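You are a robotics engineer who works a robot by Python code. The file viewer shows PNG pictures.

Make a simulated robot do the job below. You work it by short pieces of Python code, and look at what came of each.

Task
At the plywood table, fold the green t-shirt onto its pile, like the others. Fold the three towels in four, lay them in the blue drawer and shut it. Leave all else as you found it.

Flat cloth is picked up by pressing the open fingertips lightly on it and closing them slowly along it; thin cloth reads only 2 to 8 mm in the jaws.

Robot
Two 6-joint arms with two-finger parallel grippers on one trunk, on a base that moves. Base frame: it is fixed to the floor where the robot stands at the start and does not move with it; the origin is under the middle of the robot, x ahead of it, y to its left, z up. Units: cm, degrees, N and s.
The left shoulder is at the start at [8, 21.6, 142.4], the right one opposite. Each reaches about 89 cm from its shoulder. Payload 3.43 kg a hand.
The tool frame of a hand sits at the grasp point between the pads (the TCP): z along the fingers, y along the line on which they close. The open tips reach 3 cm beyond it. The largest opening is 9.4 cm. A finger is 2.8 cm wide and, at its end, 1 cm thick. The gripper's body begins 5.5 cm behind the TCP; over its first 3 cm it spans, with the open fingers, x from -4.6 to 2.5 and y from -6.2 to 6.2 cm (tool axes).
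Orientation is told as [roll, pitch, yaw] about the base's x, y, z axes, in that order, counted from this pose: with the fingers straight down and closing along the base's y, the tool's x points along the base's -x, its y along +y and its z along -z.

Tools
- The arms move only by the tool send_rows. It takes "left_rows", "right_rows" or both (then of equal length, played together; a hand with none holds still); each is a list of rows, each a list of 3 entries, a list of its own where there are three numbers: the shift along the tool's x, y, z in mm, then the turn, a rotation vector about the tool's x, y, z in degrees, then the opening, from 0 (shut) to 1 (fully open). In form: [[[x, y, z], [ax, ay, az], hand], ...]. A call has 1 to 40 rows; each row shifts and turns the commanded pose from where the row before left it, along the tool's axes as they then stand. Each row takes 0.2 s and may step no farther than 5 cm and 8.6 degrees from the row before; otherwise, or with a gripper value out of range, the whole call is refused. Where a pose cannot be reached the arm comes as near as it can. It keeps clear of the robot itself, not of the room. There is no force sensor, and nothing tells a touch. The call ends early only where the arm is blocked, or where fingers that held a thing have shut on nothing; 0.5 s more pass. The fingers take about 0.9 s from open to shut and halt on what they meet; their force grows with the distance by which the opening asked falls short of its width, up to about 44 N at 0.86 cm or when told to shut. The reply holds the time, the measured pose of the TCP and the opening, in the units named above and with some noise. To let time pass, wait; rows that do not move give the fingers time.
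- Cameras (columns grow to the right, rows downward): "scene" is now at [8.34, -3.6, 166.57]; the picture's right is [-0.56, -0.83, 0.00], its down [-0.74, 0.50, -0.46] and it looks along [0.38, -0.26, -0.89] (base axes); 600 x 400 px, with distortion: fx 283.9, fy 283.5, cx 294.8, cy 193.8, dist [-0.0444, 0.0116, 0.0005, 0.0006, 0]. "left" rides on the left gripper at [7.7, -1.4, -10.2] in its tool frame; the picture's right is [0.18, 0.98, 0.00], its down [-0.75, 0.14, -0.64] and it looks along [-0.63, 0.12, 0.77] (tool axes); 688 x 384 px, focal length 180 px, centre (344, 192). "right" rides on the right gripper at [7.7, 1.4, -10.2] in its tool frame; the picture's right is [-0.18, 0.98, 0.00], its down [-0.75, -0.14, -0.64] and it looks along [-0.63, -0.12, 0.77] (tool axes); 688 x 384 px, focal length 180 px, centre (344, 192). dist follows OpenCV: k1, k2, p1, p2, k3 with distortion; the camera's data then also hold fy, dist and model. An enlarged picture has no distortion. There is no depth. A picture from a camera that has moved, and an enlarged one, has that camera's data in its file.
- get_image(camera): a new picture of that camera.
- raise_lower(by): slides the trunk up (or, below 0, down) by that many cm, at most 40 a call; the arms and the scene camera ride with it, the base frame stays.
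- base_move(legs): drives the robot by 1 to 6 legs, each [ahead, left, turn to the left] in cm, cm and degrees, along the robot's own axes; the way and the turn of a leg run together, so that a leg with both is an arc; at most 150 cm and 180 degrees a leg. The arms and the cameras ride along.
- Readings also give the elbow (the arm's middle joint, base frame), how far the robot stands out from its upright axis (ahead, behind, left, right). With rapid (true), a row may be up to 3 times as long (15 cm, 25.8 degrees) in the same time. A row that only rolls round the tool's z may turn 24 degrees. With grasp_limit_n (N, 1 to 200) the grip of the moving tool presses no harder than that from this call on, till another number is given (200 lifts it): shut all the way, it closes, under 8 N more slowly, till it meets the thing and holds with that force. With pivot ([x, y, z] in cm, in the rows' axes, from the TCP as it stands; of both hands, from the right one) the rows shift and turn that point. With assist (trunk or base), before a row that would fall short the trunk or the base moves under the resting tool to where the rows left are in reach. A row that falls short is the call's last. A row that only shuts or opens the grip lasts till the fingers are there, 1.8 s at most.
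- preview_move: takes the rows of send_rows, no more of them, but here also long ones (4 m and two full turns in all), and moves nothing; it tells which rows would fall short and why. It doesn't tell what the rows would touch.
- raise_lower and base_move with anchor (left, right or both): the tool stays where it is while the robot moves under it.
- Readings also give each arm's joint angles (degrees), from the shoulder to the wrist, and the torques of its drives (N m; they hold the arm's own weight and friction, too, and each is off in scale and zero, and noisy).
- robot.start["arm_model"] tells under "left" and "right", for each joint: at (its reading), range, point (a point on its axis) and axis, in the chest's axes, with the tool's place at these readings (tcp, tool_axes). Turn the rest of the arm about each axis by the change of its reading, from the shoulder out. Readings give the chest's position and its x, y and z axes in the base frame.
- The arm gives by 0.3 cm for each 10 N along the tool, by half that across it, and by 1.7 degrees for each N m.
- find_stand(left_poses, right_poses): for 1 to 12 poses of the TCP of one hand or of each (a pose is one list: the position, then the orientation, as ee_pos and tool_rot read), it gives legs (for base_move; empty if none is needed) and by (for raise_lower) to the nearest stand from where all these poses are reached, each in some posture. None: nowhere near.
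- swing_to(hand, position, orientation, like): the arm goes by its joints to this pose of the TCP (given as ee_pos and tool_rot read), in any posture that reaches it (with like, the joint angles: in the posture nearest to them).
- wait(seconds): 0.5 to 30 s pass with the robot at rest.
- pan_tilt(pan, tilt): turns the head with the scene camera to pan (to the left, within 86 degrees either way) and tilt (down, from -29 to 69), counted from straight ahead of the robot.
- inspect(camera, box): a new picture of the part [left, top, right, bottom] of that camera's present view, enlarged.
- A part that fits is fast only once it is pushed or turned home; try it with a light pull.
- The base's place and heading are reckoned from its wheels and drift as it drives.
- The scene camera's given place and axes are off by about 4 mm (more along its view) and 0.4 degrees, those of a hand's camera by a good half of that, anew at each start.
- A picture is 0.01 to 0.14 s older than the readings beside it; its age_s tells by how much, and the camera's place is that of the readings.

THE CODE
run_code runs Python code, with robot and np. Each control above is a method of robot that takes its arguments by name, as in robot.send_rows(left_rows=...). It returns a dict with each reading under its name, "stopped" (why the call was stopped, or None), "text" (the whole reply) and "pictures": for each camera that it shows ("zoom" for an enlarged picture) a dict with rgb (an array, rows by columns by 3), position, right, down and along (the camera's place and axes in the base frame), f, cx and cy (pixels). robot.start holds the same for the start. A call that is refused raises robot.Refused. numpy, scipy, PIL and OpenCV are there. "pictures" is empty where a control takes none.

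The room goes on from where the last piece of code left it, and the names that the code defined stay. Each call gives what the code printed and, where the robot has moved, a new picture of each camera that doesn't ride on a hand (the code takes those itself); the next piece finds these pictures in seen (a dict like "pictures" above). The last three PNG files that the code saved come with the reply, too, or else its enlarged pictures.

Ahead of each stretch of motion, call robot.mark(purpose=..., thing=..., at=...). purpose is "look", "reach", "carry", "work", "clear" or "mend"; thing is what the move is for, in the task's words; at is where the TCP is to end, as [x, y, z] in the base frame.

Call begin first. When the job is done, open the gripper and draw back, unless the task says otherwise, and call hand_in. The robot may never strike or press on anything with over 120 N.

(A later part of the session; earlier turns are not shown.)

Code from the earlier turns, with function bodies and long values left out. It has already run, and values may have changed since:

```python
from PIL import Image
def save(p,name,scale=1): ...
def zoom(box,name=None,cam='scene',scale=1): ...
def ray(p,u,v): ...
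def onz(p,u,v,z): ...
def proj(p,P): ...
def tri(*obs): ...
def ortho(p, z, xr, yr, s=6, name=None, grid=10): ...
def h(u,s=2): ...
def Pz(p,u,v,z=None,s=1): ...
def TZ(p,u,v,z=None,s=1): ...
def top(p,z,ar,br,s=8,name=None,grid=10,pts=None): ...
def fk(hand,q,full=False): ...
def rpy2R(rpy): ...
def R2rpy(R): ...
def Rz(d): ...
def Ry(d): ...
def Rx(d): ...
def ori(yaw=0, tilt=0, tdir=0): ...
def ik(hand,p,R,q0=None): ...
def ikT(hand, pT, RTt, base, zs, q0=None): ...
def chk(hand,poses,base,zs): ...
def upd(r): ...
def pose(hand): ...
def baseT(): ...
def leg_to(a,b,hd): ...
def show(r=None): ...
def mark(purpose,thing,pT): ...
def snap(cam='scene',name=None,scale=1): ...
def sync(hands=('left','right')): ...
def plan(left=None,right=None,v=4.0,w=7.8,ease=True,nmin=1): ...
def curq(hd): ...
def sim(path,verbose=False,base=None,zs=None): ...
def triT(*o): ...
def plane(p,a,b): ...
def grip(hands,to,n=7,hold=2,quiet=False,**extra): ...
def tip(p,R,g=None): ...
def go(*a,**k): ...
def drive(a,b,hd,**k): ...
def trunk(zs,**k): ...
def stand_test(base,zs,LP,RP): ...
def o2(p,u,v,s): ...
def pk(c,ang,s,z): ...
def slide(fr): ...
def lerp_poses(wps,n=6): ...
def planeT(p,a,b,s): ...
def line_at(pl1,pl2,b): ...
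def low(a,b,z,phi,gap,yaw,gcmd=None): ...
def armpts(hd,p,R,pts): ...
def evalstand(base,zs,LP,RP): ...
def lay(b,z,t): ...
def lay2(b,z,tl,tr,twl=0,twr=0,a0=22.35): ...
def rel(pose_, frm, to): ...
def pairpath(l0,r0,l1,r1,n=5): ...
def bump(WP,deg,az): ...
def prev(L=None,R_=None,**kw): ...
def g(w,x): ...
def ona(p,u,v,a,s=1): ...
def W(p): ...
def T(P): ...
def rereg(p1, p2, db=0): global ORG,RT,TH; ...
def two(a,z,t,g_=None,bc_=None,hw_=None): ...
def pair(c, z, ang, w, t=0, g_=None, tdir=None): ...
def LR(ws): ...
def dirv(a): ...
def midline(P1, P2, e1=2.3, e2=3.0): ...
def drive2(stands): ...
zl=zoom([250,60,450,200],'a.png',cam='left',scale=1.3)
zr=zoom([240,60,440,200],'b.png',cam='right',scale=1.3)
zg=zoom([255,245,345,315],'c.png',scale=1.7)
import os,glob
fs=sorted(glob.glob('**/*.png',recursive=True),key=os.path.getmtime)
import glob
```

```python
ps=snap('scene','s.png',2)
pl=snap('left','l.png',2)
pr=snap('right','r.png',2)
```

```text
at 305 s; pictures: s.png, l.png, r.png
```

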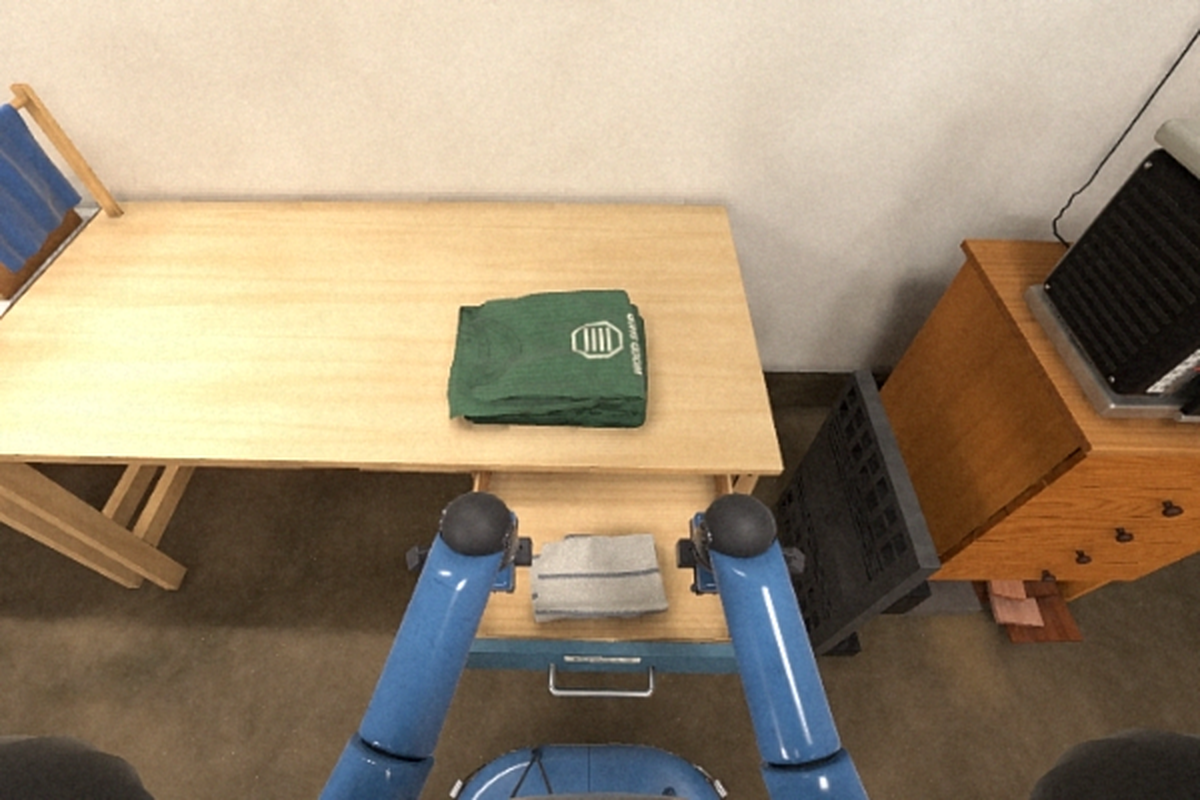

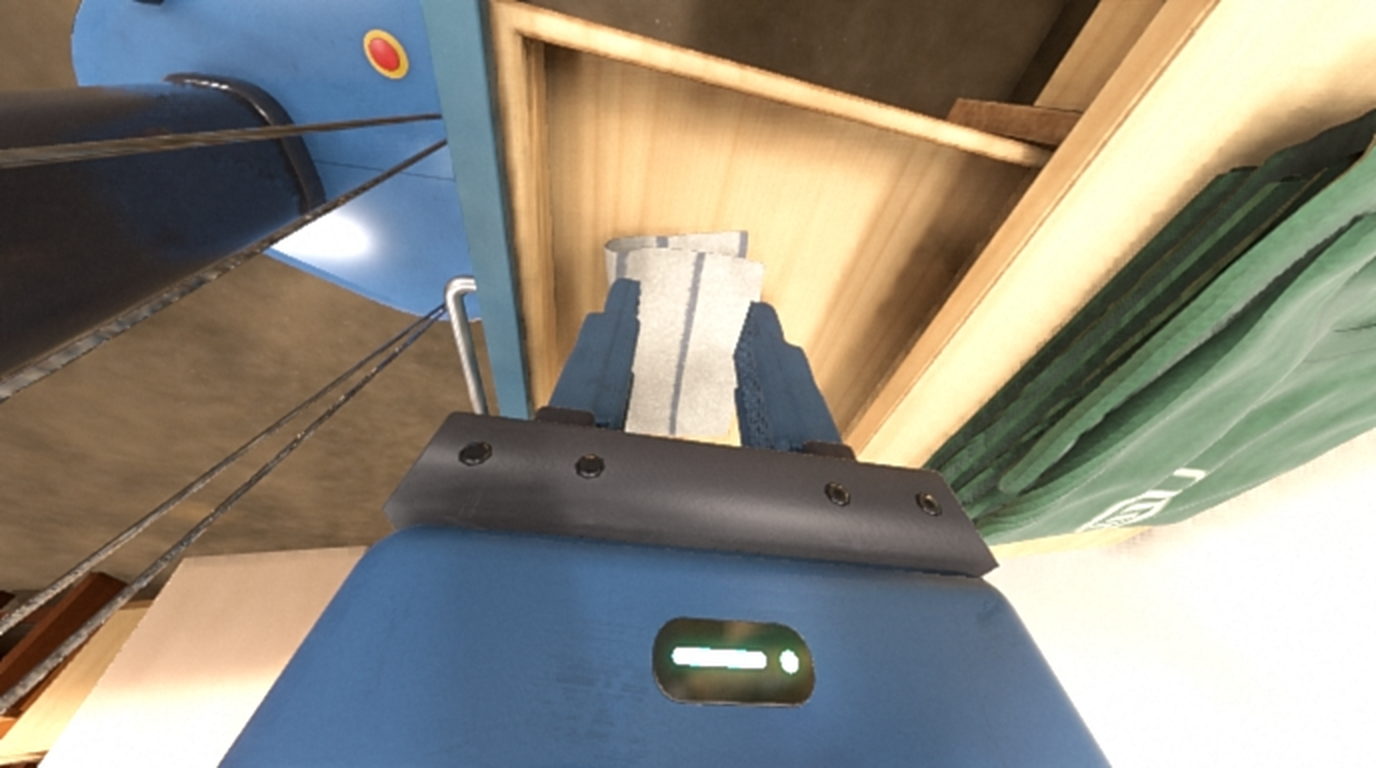

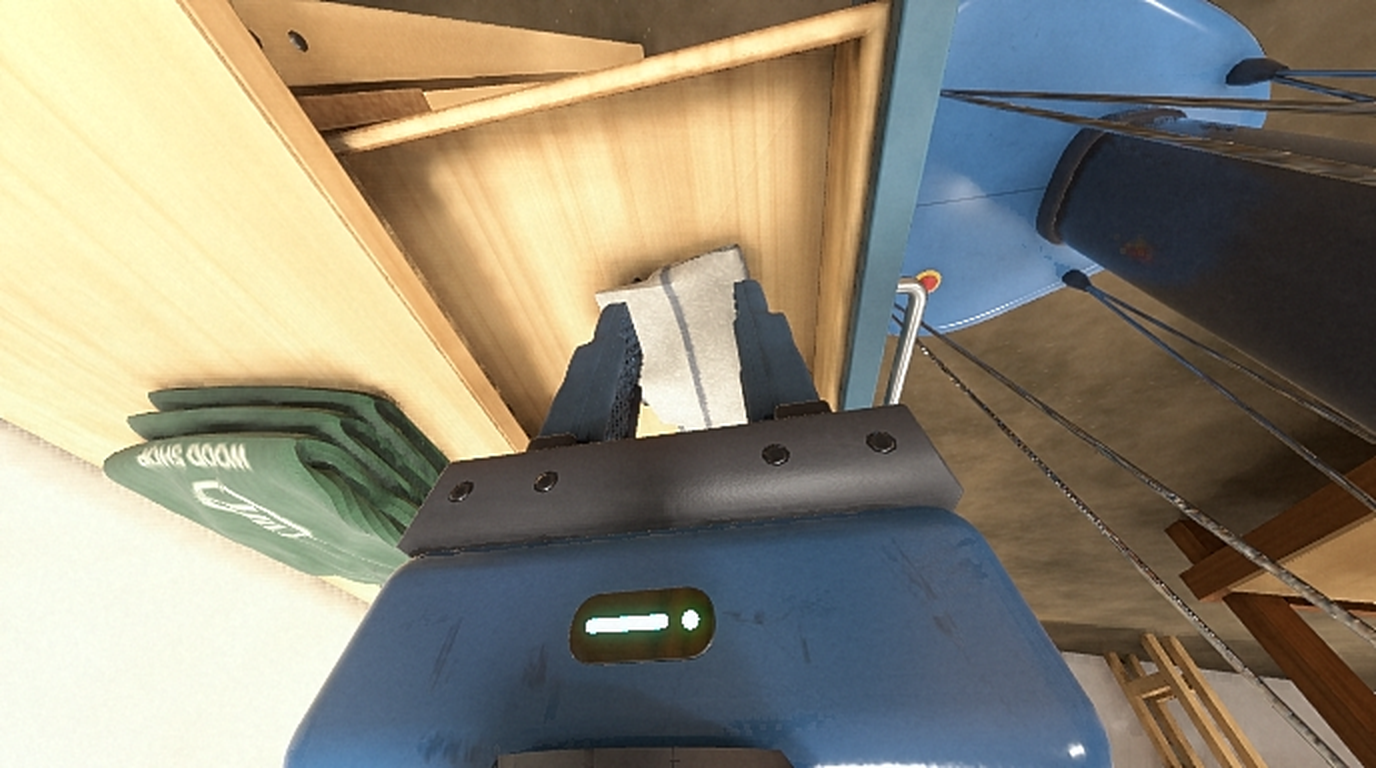

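```python
fs=sorted(glob.glob('pics/*.png'))
print([f[5:] for f in fs if int(f[5:8])>=340])
def mont(names,name,w=700,cols=2):
    ims=[Image.open('pics/'+n+'.png').convert('RGB') for n in names]
    ims=[i.resize((w,int(i.height*w/i.width)),Image.LANCZOS) for i in ims]
    H=max(i.height for i in ims); rows=(len(ims)+cols-1)//cols
    M=Image.new('RGB',(w*cols,H*rows))
    for k,i in enumerate(ims): M.paste(i,((k%cols)*w,(k//cols)*H))
    M.save(name)
mont(['396_zoom','397_zoom','406_zoom','412_zoom'],'m1.png')
mont(['445_zoom','446_zoom','447_zoom','450_zoom'],'m2.png')
mont(['463_zoom','464_zoom','467_zoom','468_zoom'],'m3.png')
```

```text
['343_scene.png', '344_left.png', '345_right.png', '346_scene.png', '347_zoom.png', '348_zoom.png', '349_zoom.png', '354_left.png', '355_right.png', '356_zoom.png', '357_scene.png', '358_zoom.png', '359_zoom.png', '363_left.png', '364_right.png', '365_zoom.png', '366_scene.png', '369_left.png', '370_right.png', '371_zoom.png', '372_zoom.png', '373_zoom.png', '374_scene.png', '376_scene.png', '380_left.png', '381_right.png', '382_zoom.png', '383_scene.png', '386_zoom.png', '389_scene.png', '390_zoom.png', '391_scene.png', '392_zoom.png', '396_zoom.png', '397_zoom.png', '398_scene.png', '400_scene.png', '406_zoom.png', '407_scene.png', '412_zoom.png', '413_scene.png', '417_scene.png', '422_zoom.png', '423_scene.png', '427_left.png', '428_right.png', '429_scene.png', '431_scene.png', '438_zoom.png', '439_left.png', '440_right.png', '441_scene.png', '445_zoom.png', '446_zoom.png', '447_zoom.png', '448_scene.png', '450_zoom.png', '451_left.png', '452_right.png', '453_scene.png', '457_zoom.png', '458_zoom.png', '459_zoom.png', '460_scene.png', '463_zoom.png', '464_zoom.png', '465_zoom.png', '466_scene.png', '467_zoom.png', '468_zoom.png',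 '469_scene.png', '470_left.png', '471_right.png']
at 305 s; pictures: m1.png, m2.png, m3.png
```

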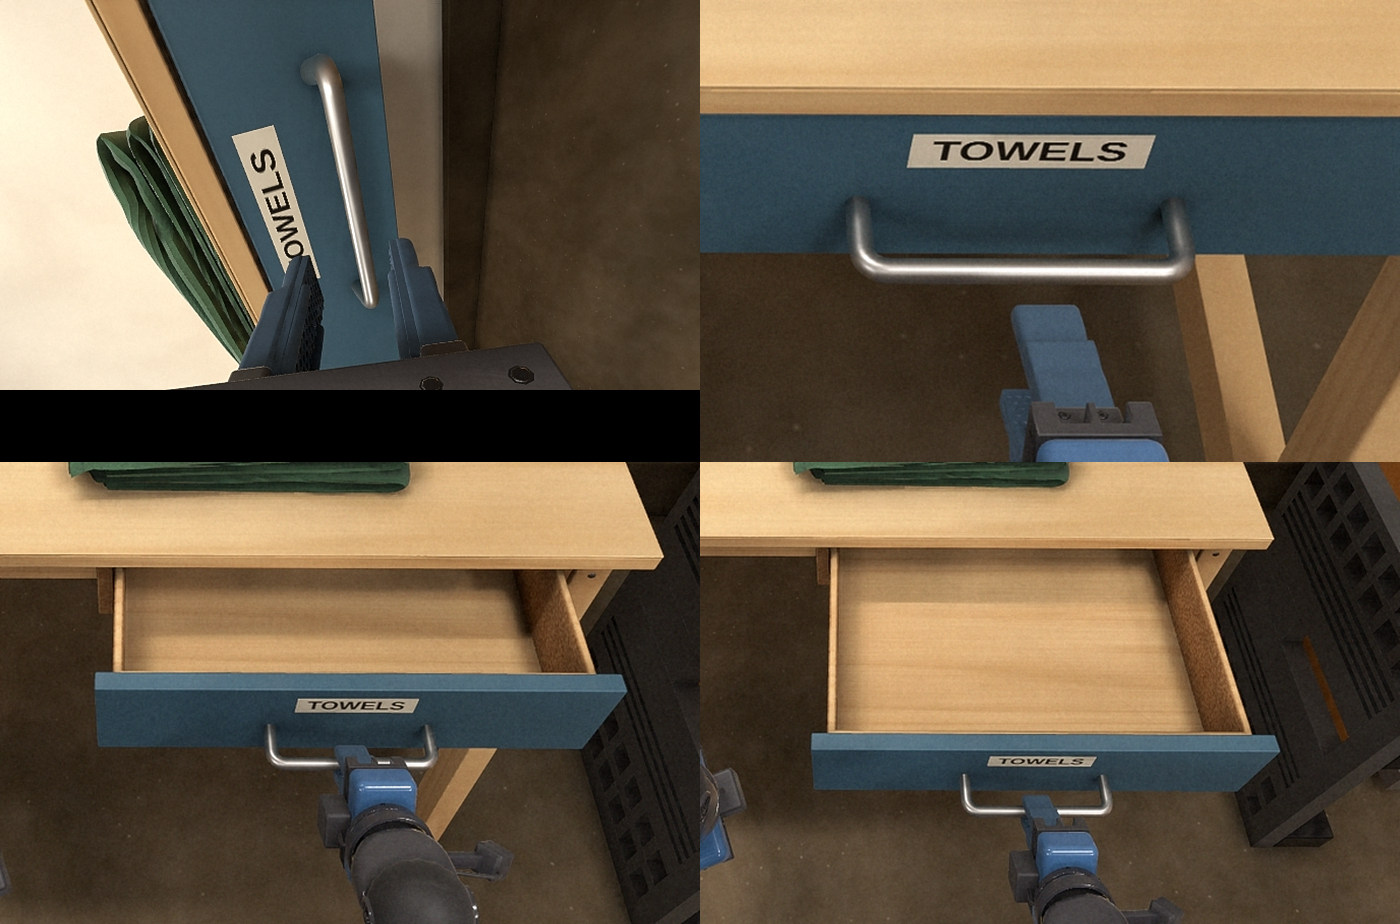

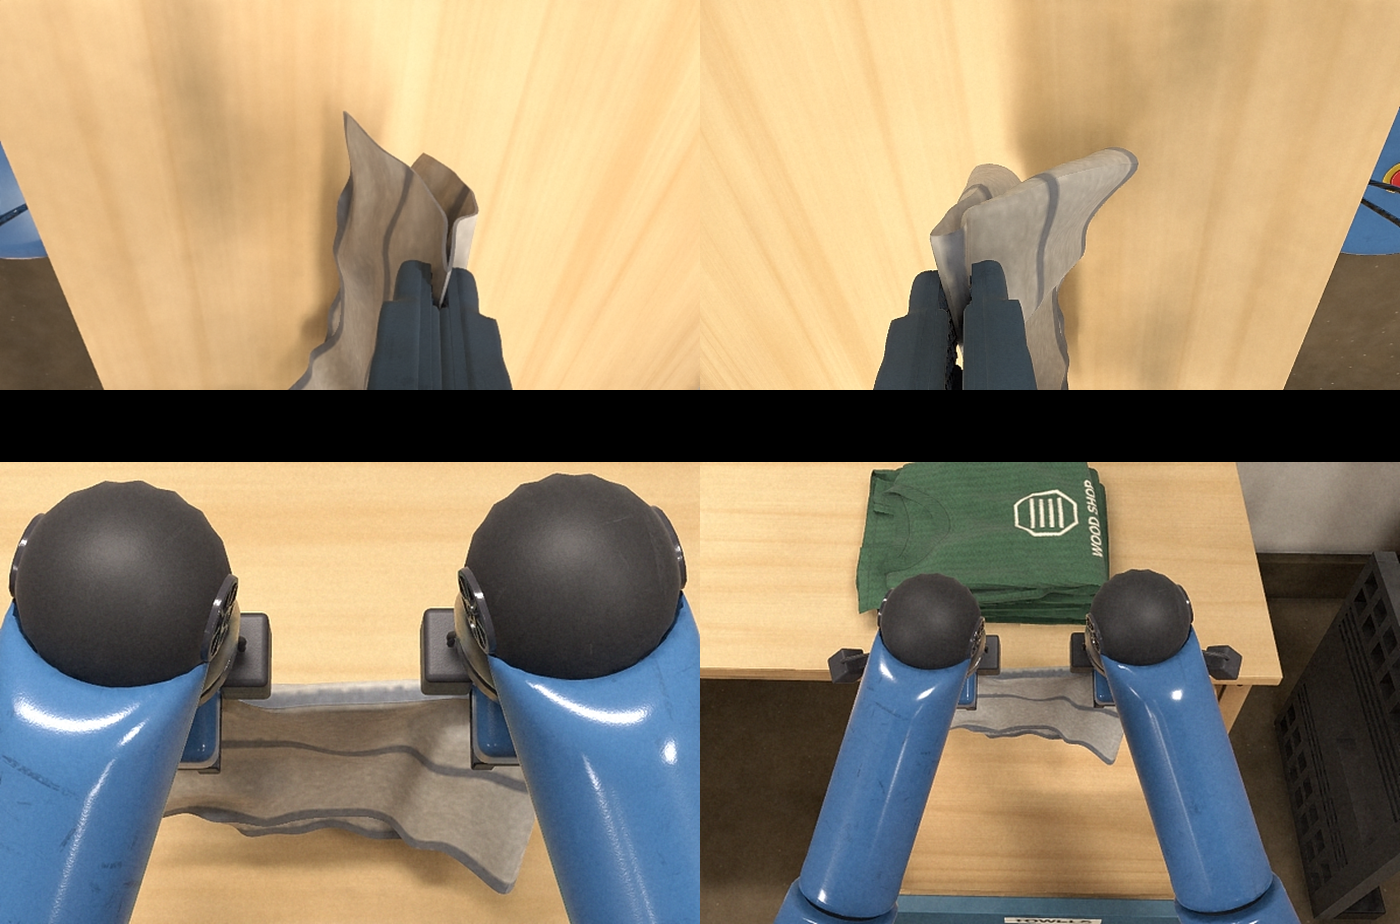

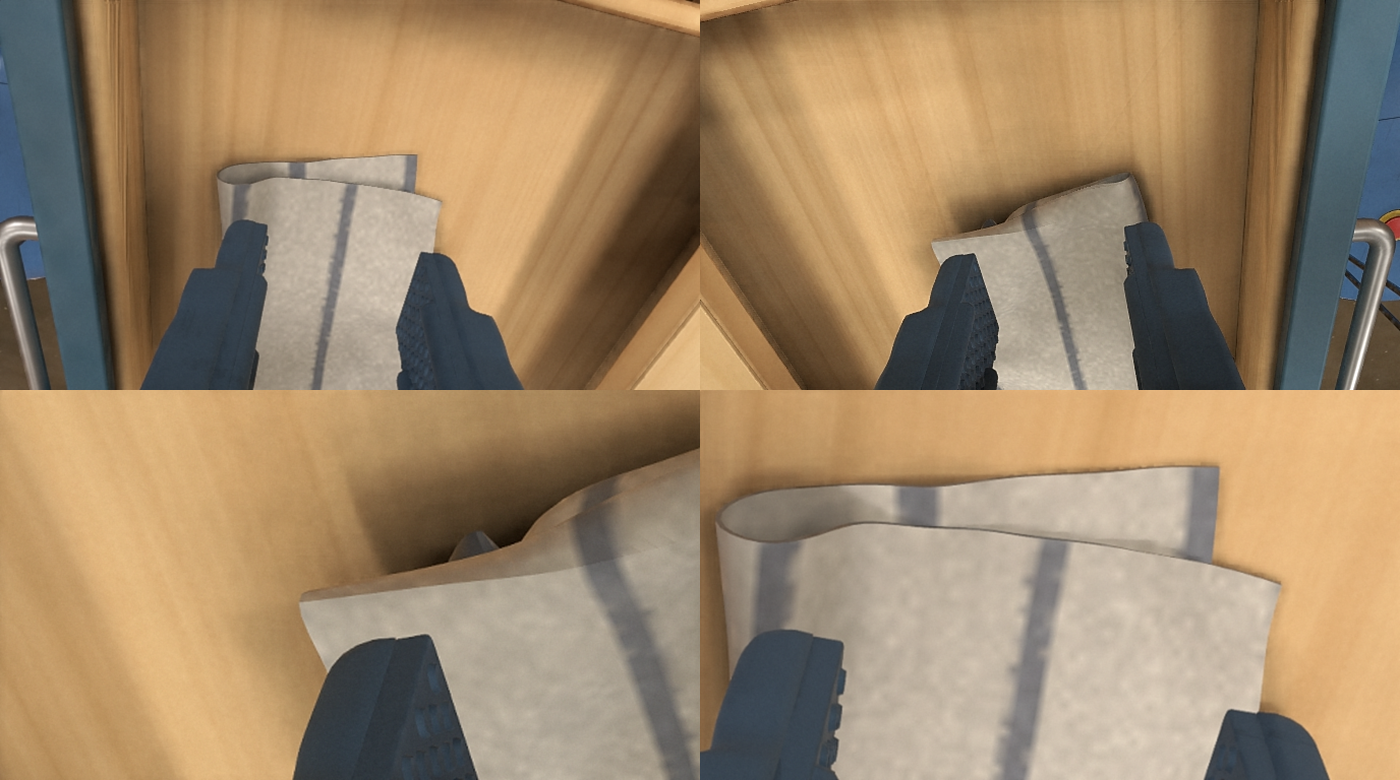

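```python
mont(['347_zoom','348_zoom','349_zoom','356_zoom','358_zoom','359_zoom'],'m1.png')
mont(['365_zoom','371_zoom','372_zoom','373_zoom','369_left','370_right'],'m2.png')
mont(['380_left','381_right','382_zoom','386_zoom','422_zoom','438_zoom'],'m3.png')
```

```text
at 305 s; pictures: m1.png, m2.png, m3.png
```

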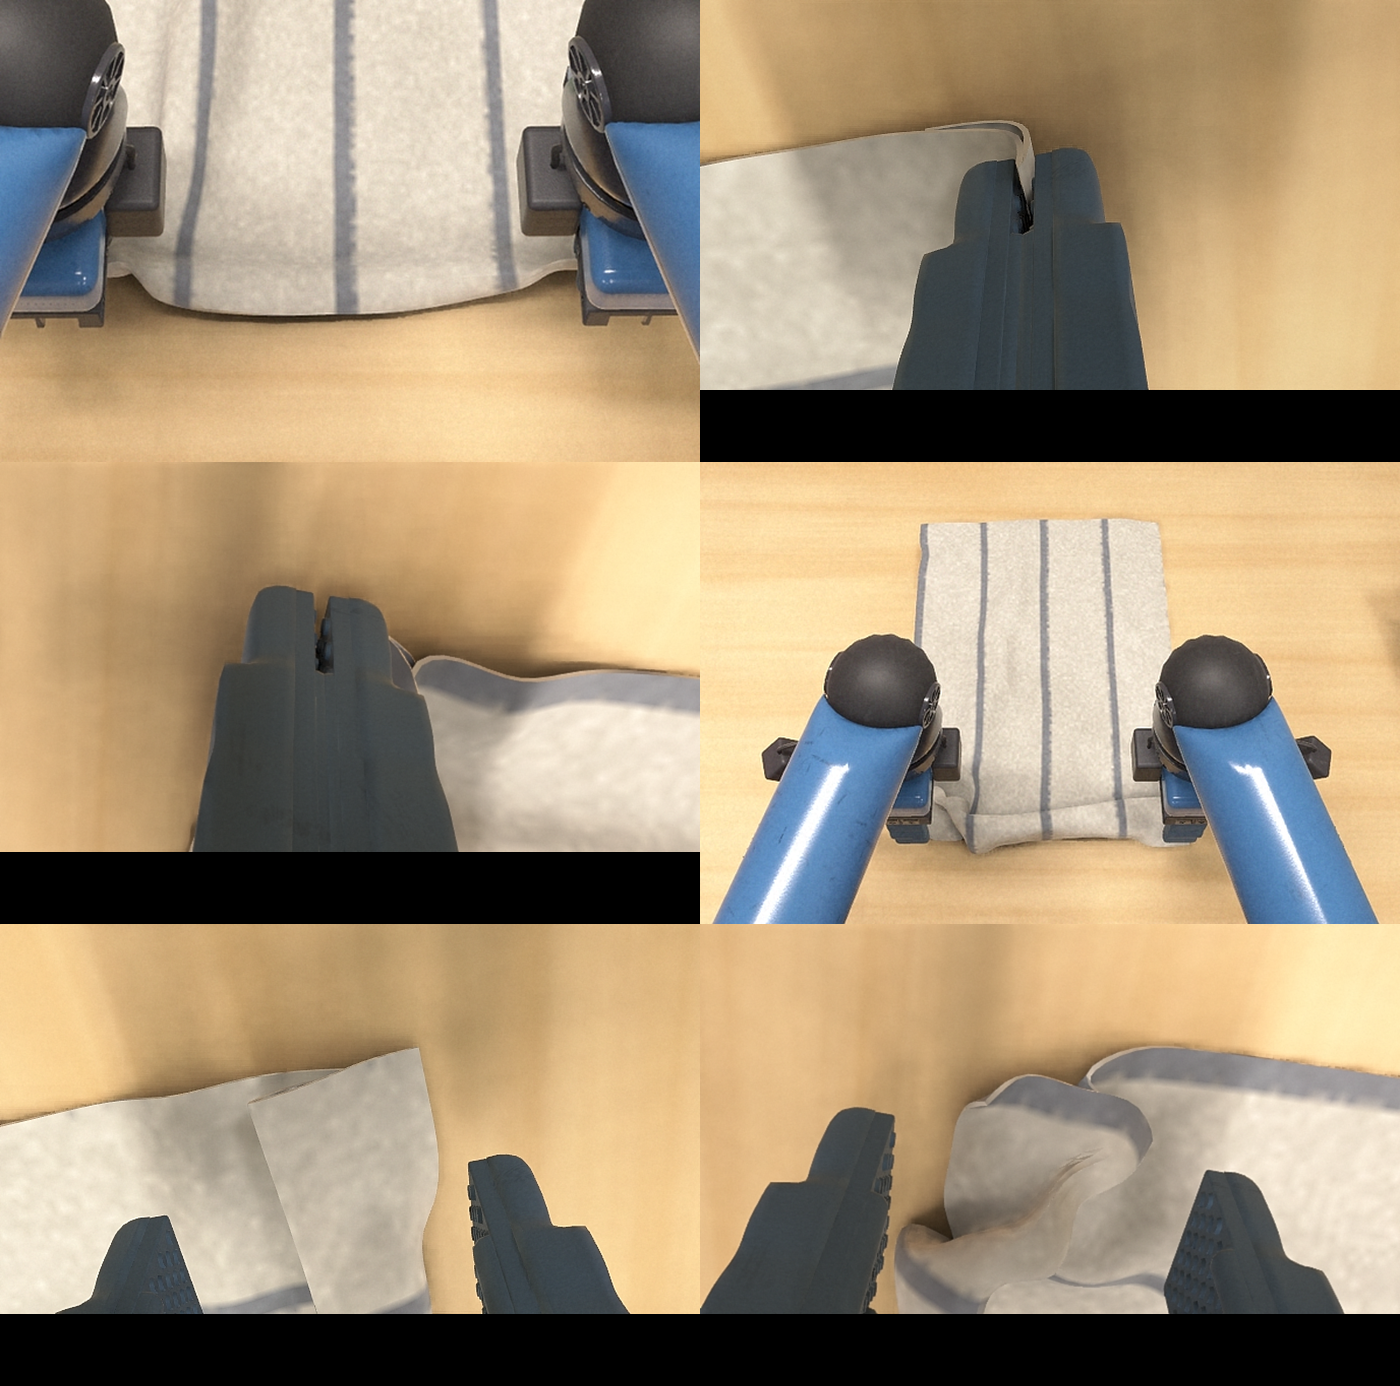

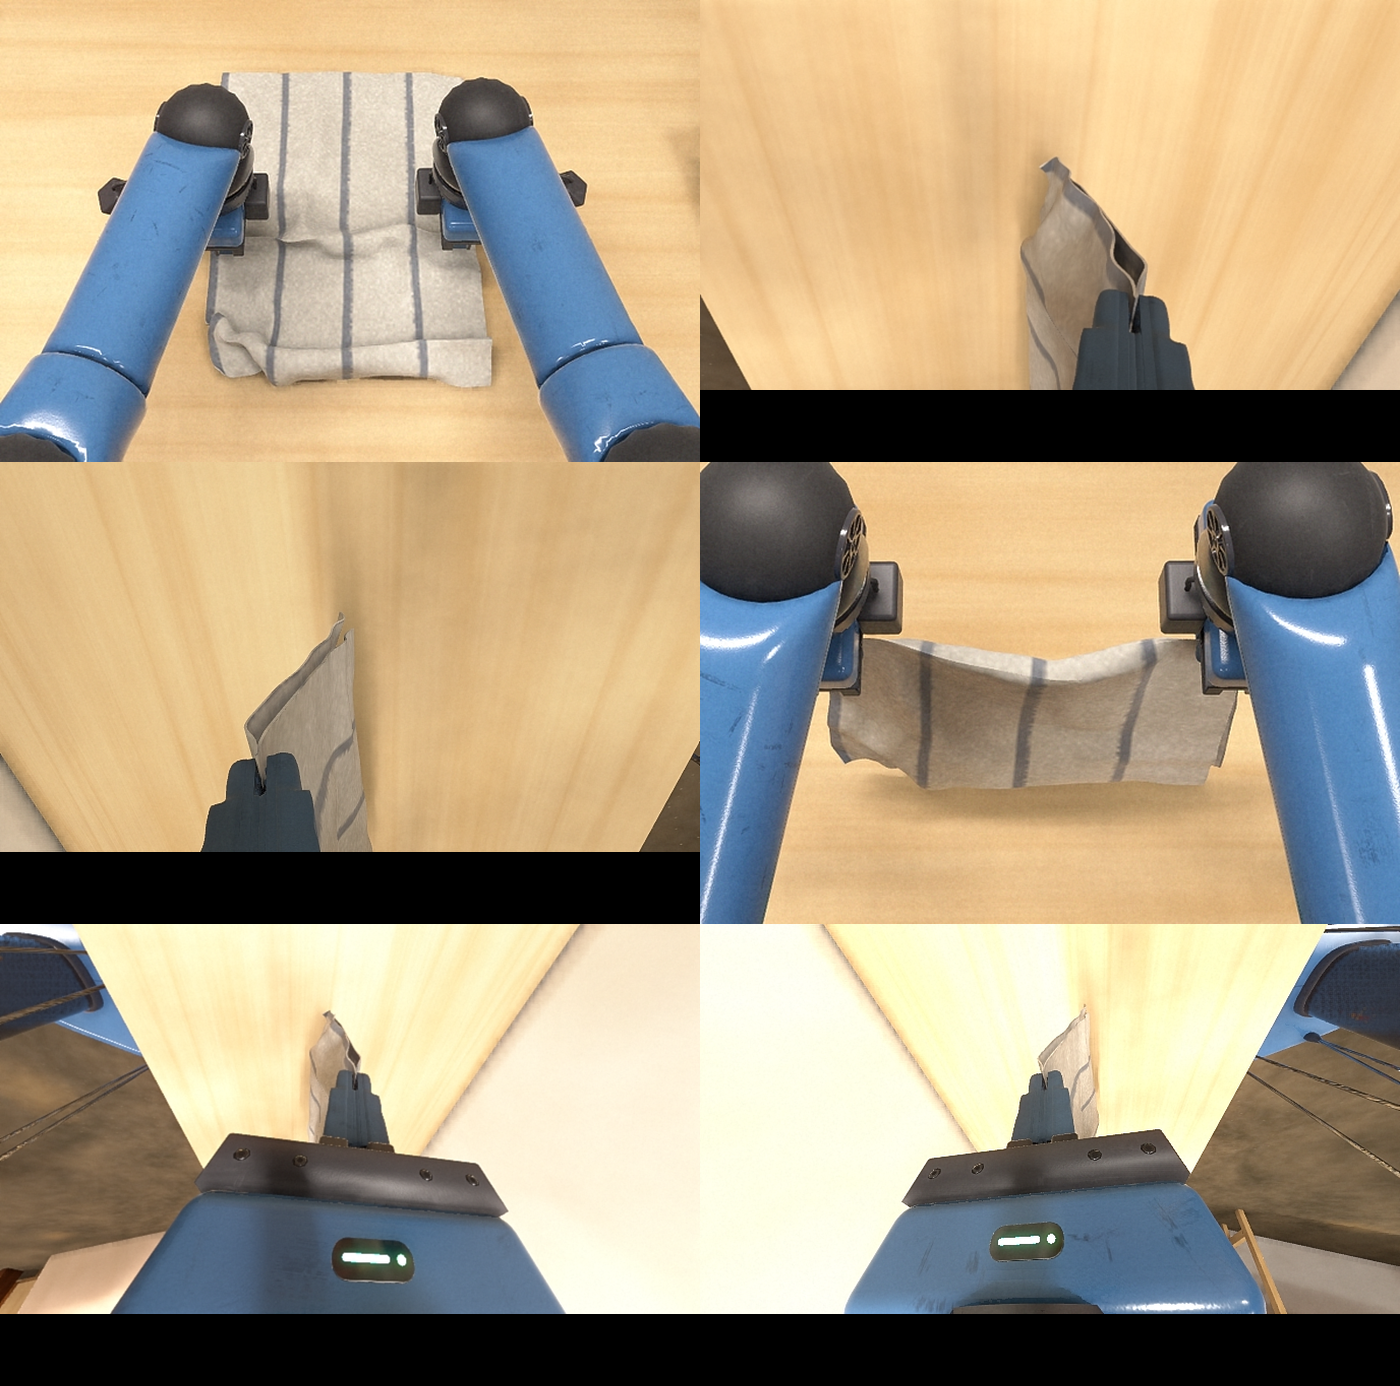

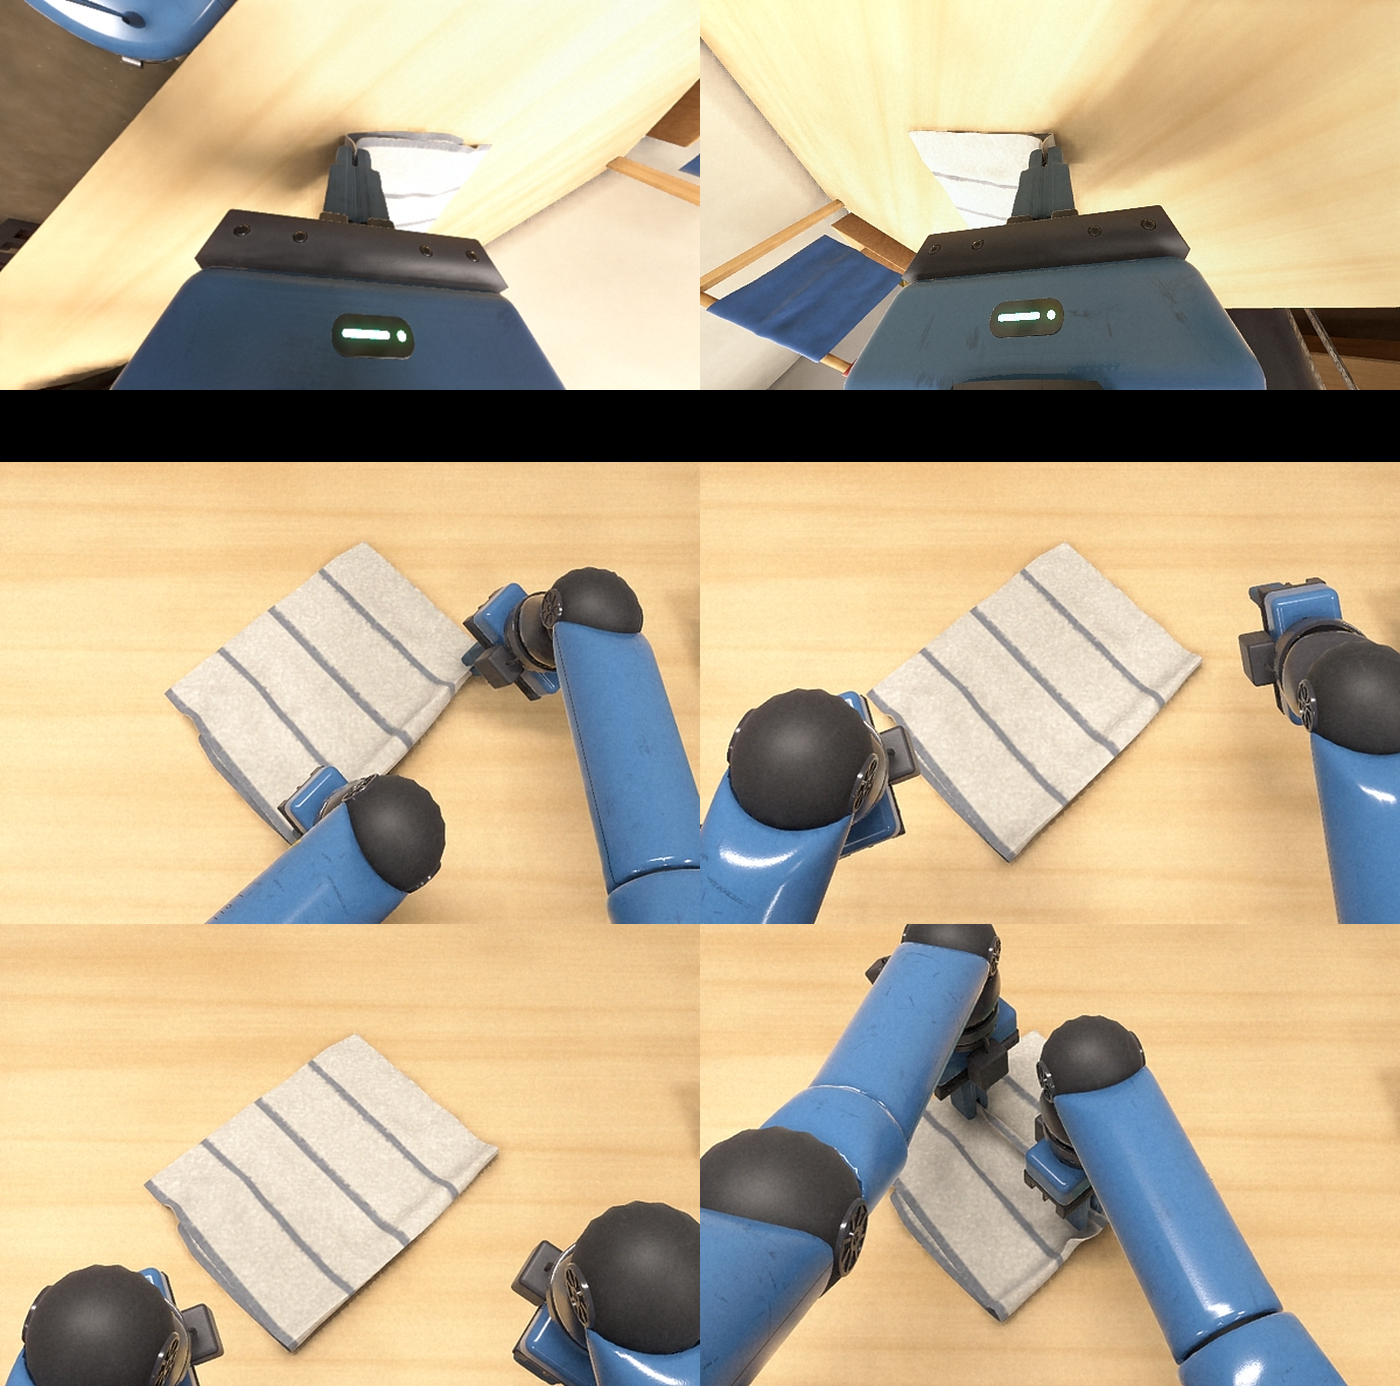

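```python
import json
def load(n):
    d=json.load(open('pics/'+n+'.json')); d['rgb']=np.array(Image.open('pics/'+n+'.png').convert('RGB')); return d
ims=[top(load(n),82.2,(0,60),(40,100),s=10,grid=5) for n in ['333_zoom','356_zoom','365_zoom','386_zoom']]
Image.fromarray(np.vstack([np.hstack(ims[:2]),np.hstack(ims[2:])])).save('m1.png')
mont(['319_zoom','323_zoom','324_zoom','331_zoom','333_zoom','338_zoom'],'m2.png')
```

```text
at 305 s; pictures: m1.png, m2.png
```

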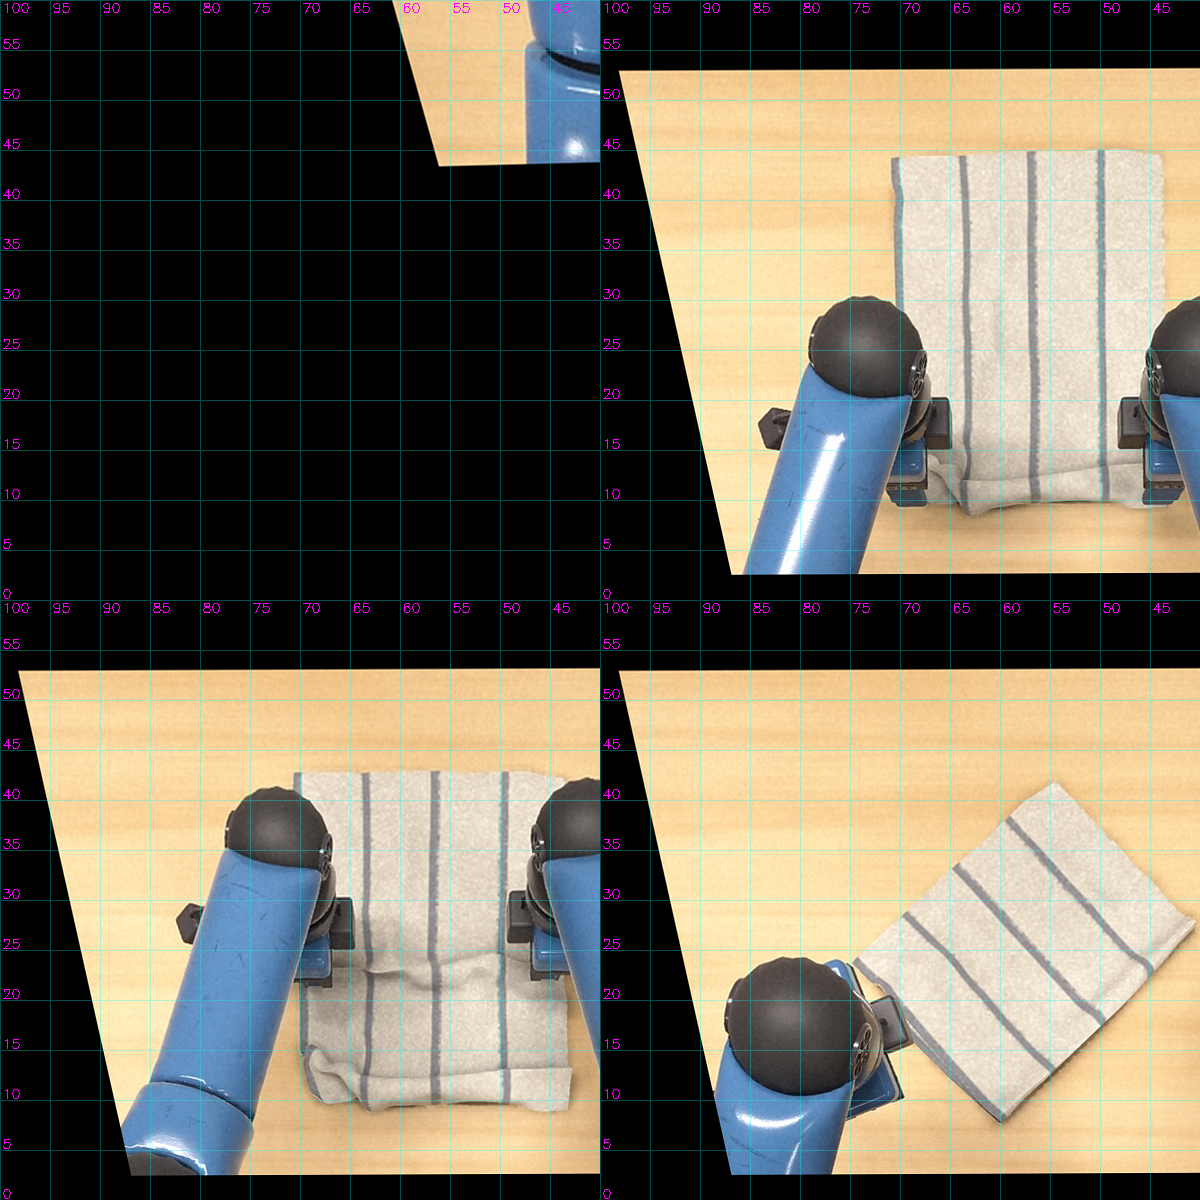

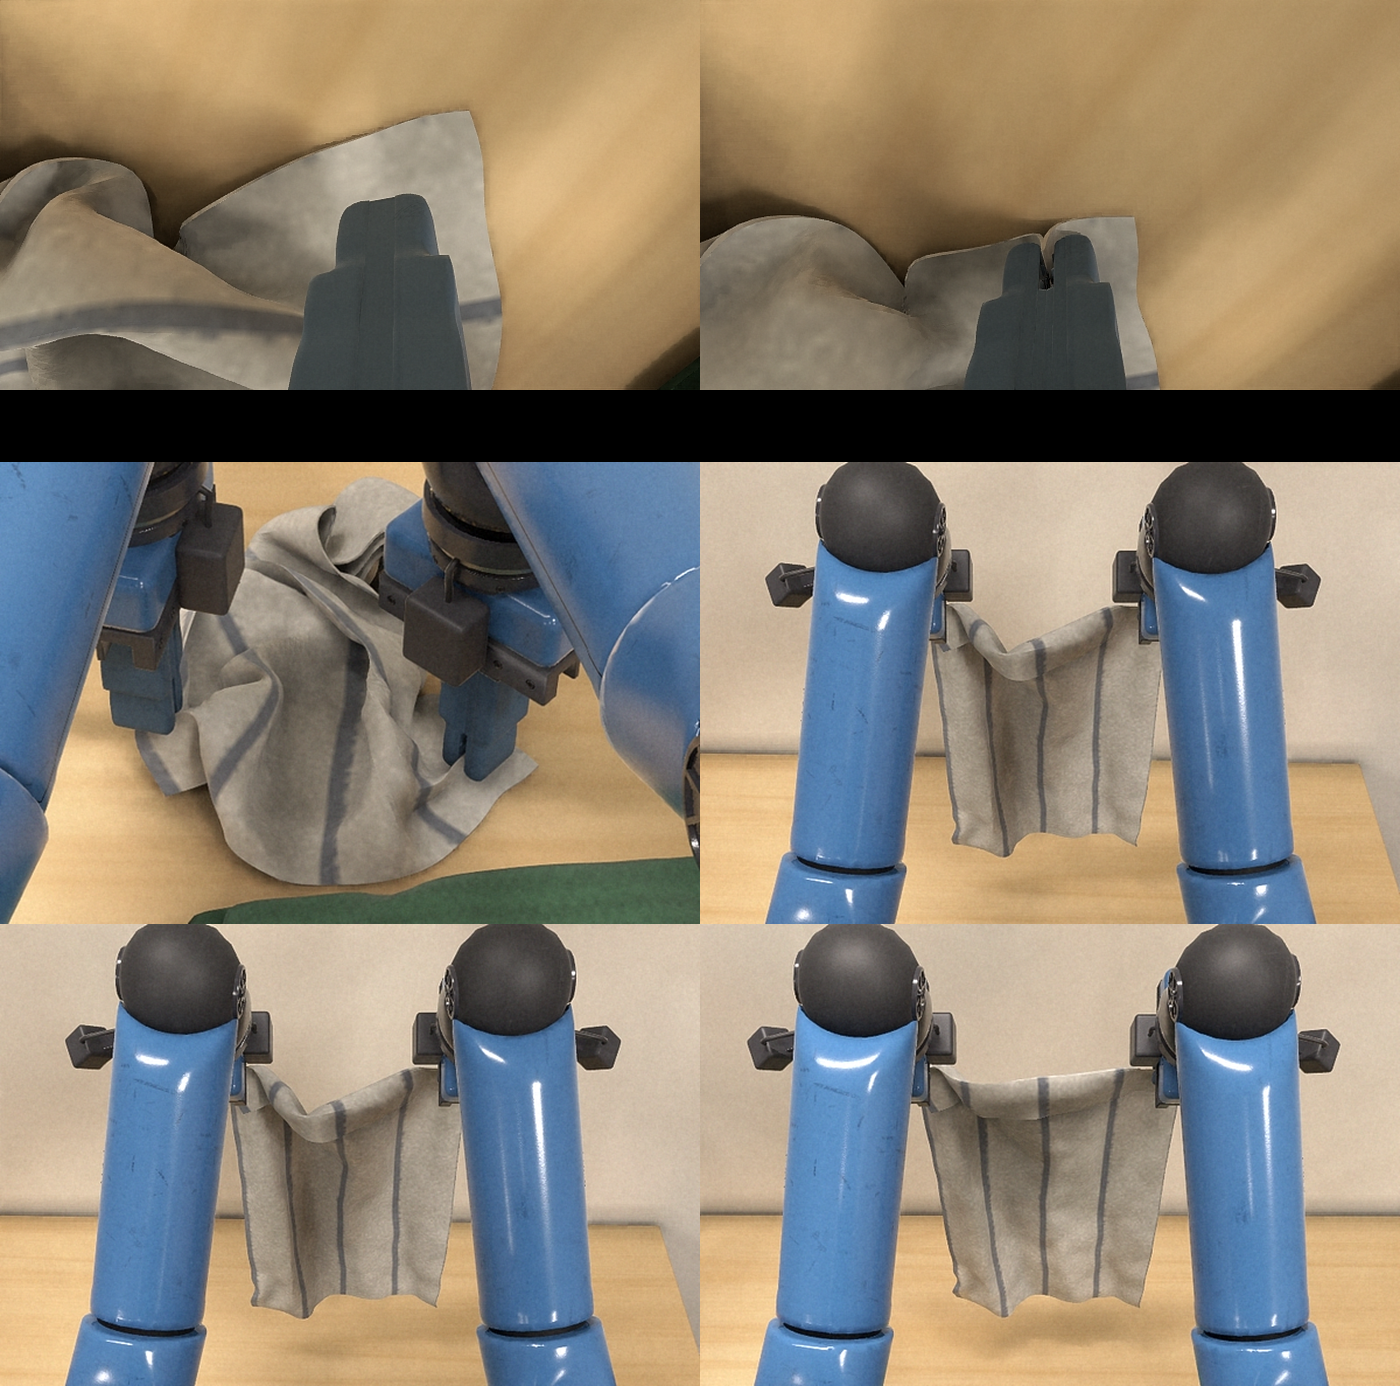

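```python
def crop(n,box,s):
    im=Image.open('pics/'+n+'.png').convert('RGB'); print(n,im.size)
    im=im.crop(box); return im.resize((int(im.width*s),int(im.height*s)),Image.BICUBIC)
A=crop('422_zoom',(100,200,280,380),4);B=crop('382_zoom',(120,170,300,350),4)
M=Image.new('RGB',(1440,720));M.paste(A,(0,0));M.paste(B,(720,0));M.save('m1.png')
A=crop('380_left',(320,110,500,200),7);B=crop('381_right',(190,110,370,200),7)
M=Image.new('RGB',(1260,1260));M.paste(A,(0,0));M.paste(B,(0,630));M.save('m2.png')
mont(['427_left','428_right','439_left','440_right','457_zoom','458_zoom'],'m3.png')
```

```text
422_zoom (600, 396)
382_zoom (600, 396)
380_left (688, 384)
381_right (688, 384)
at 305 s; pictures: m1.png, m2.png, m3.png
```

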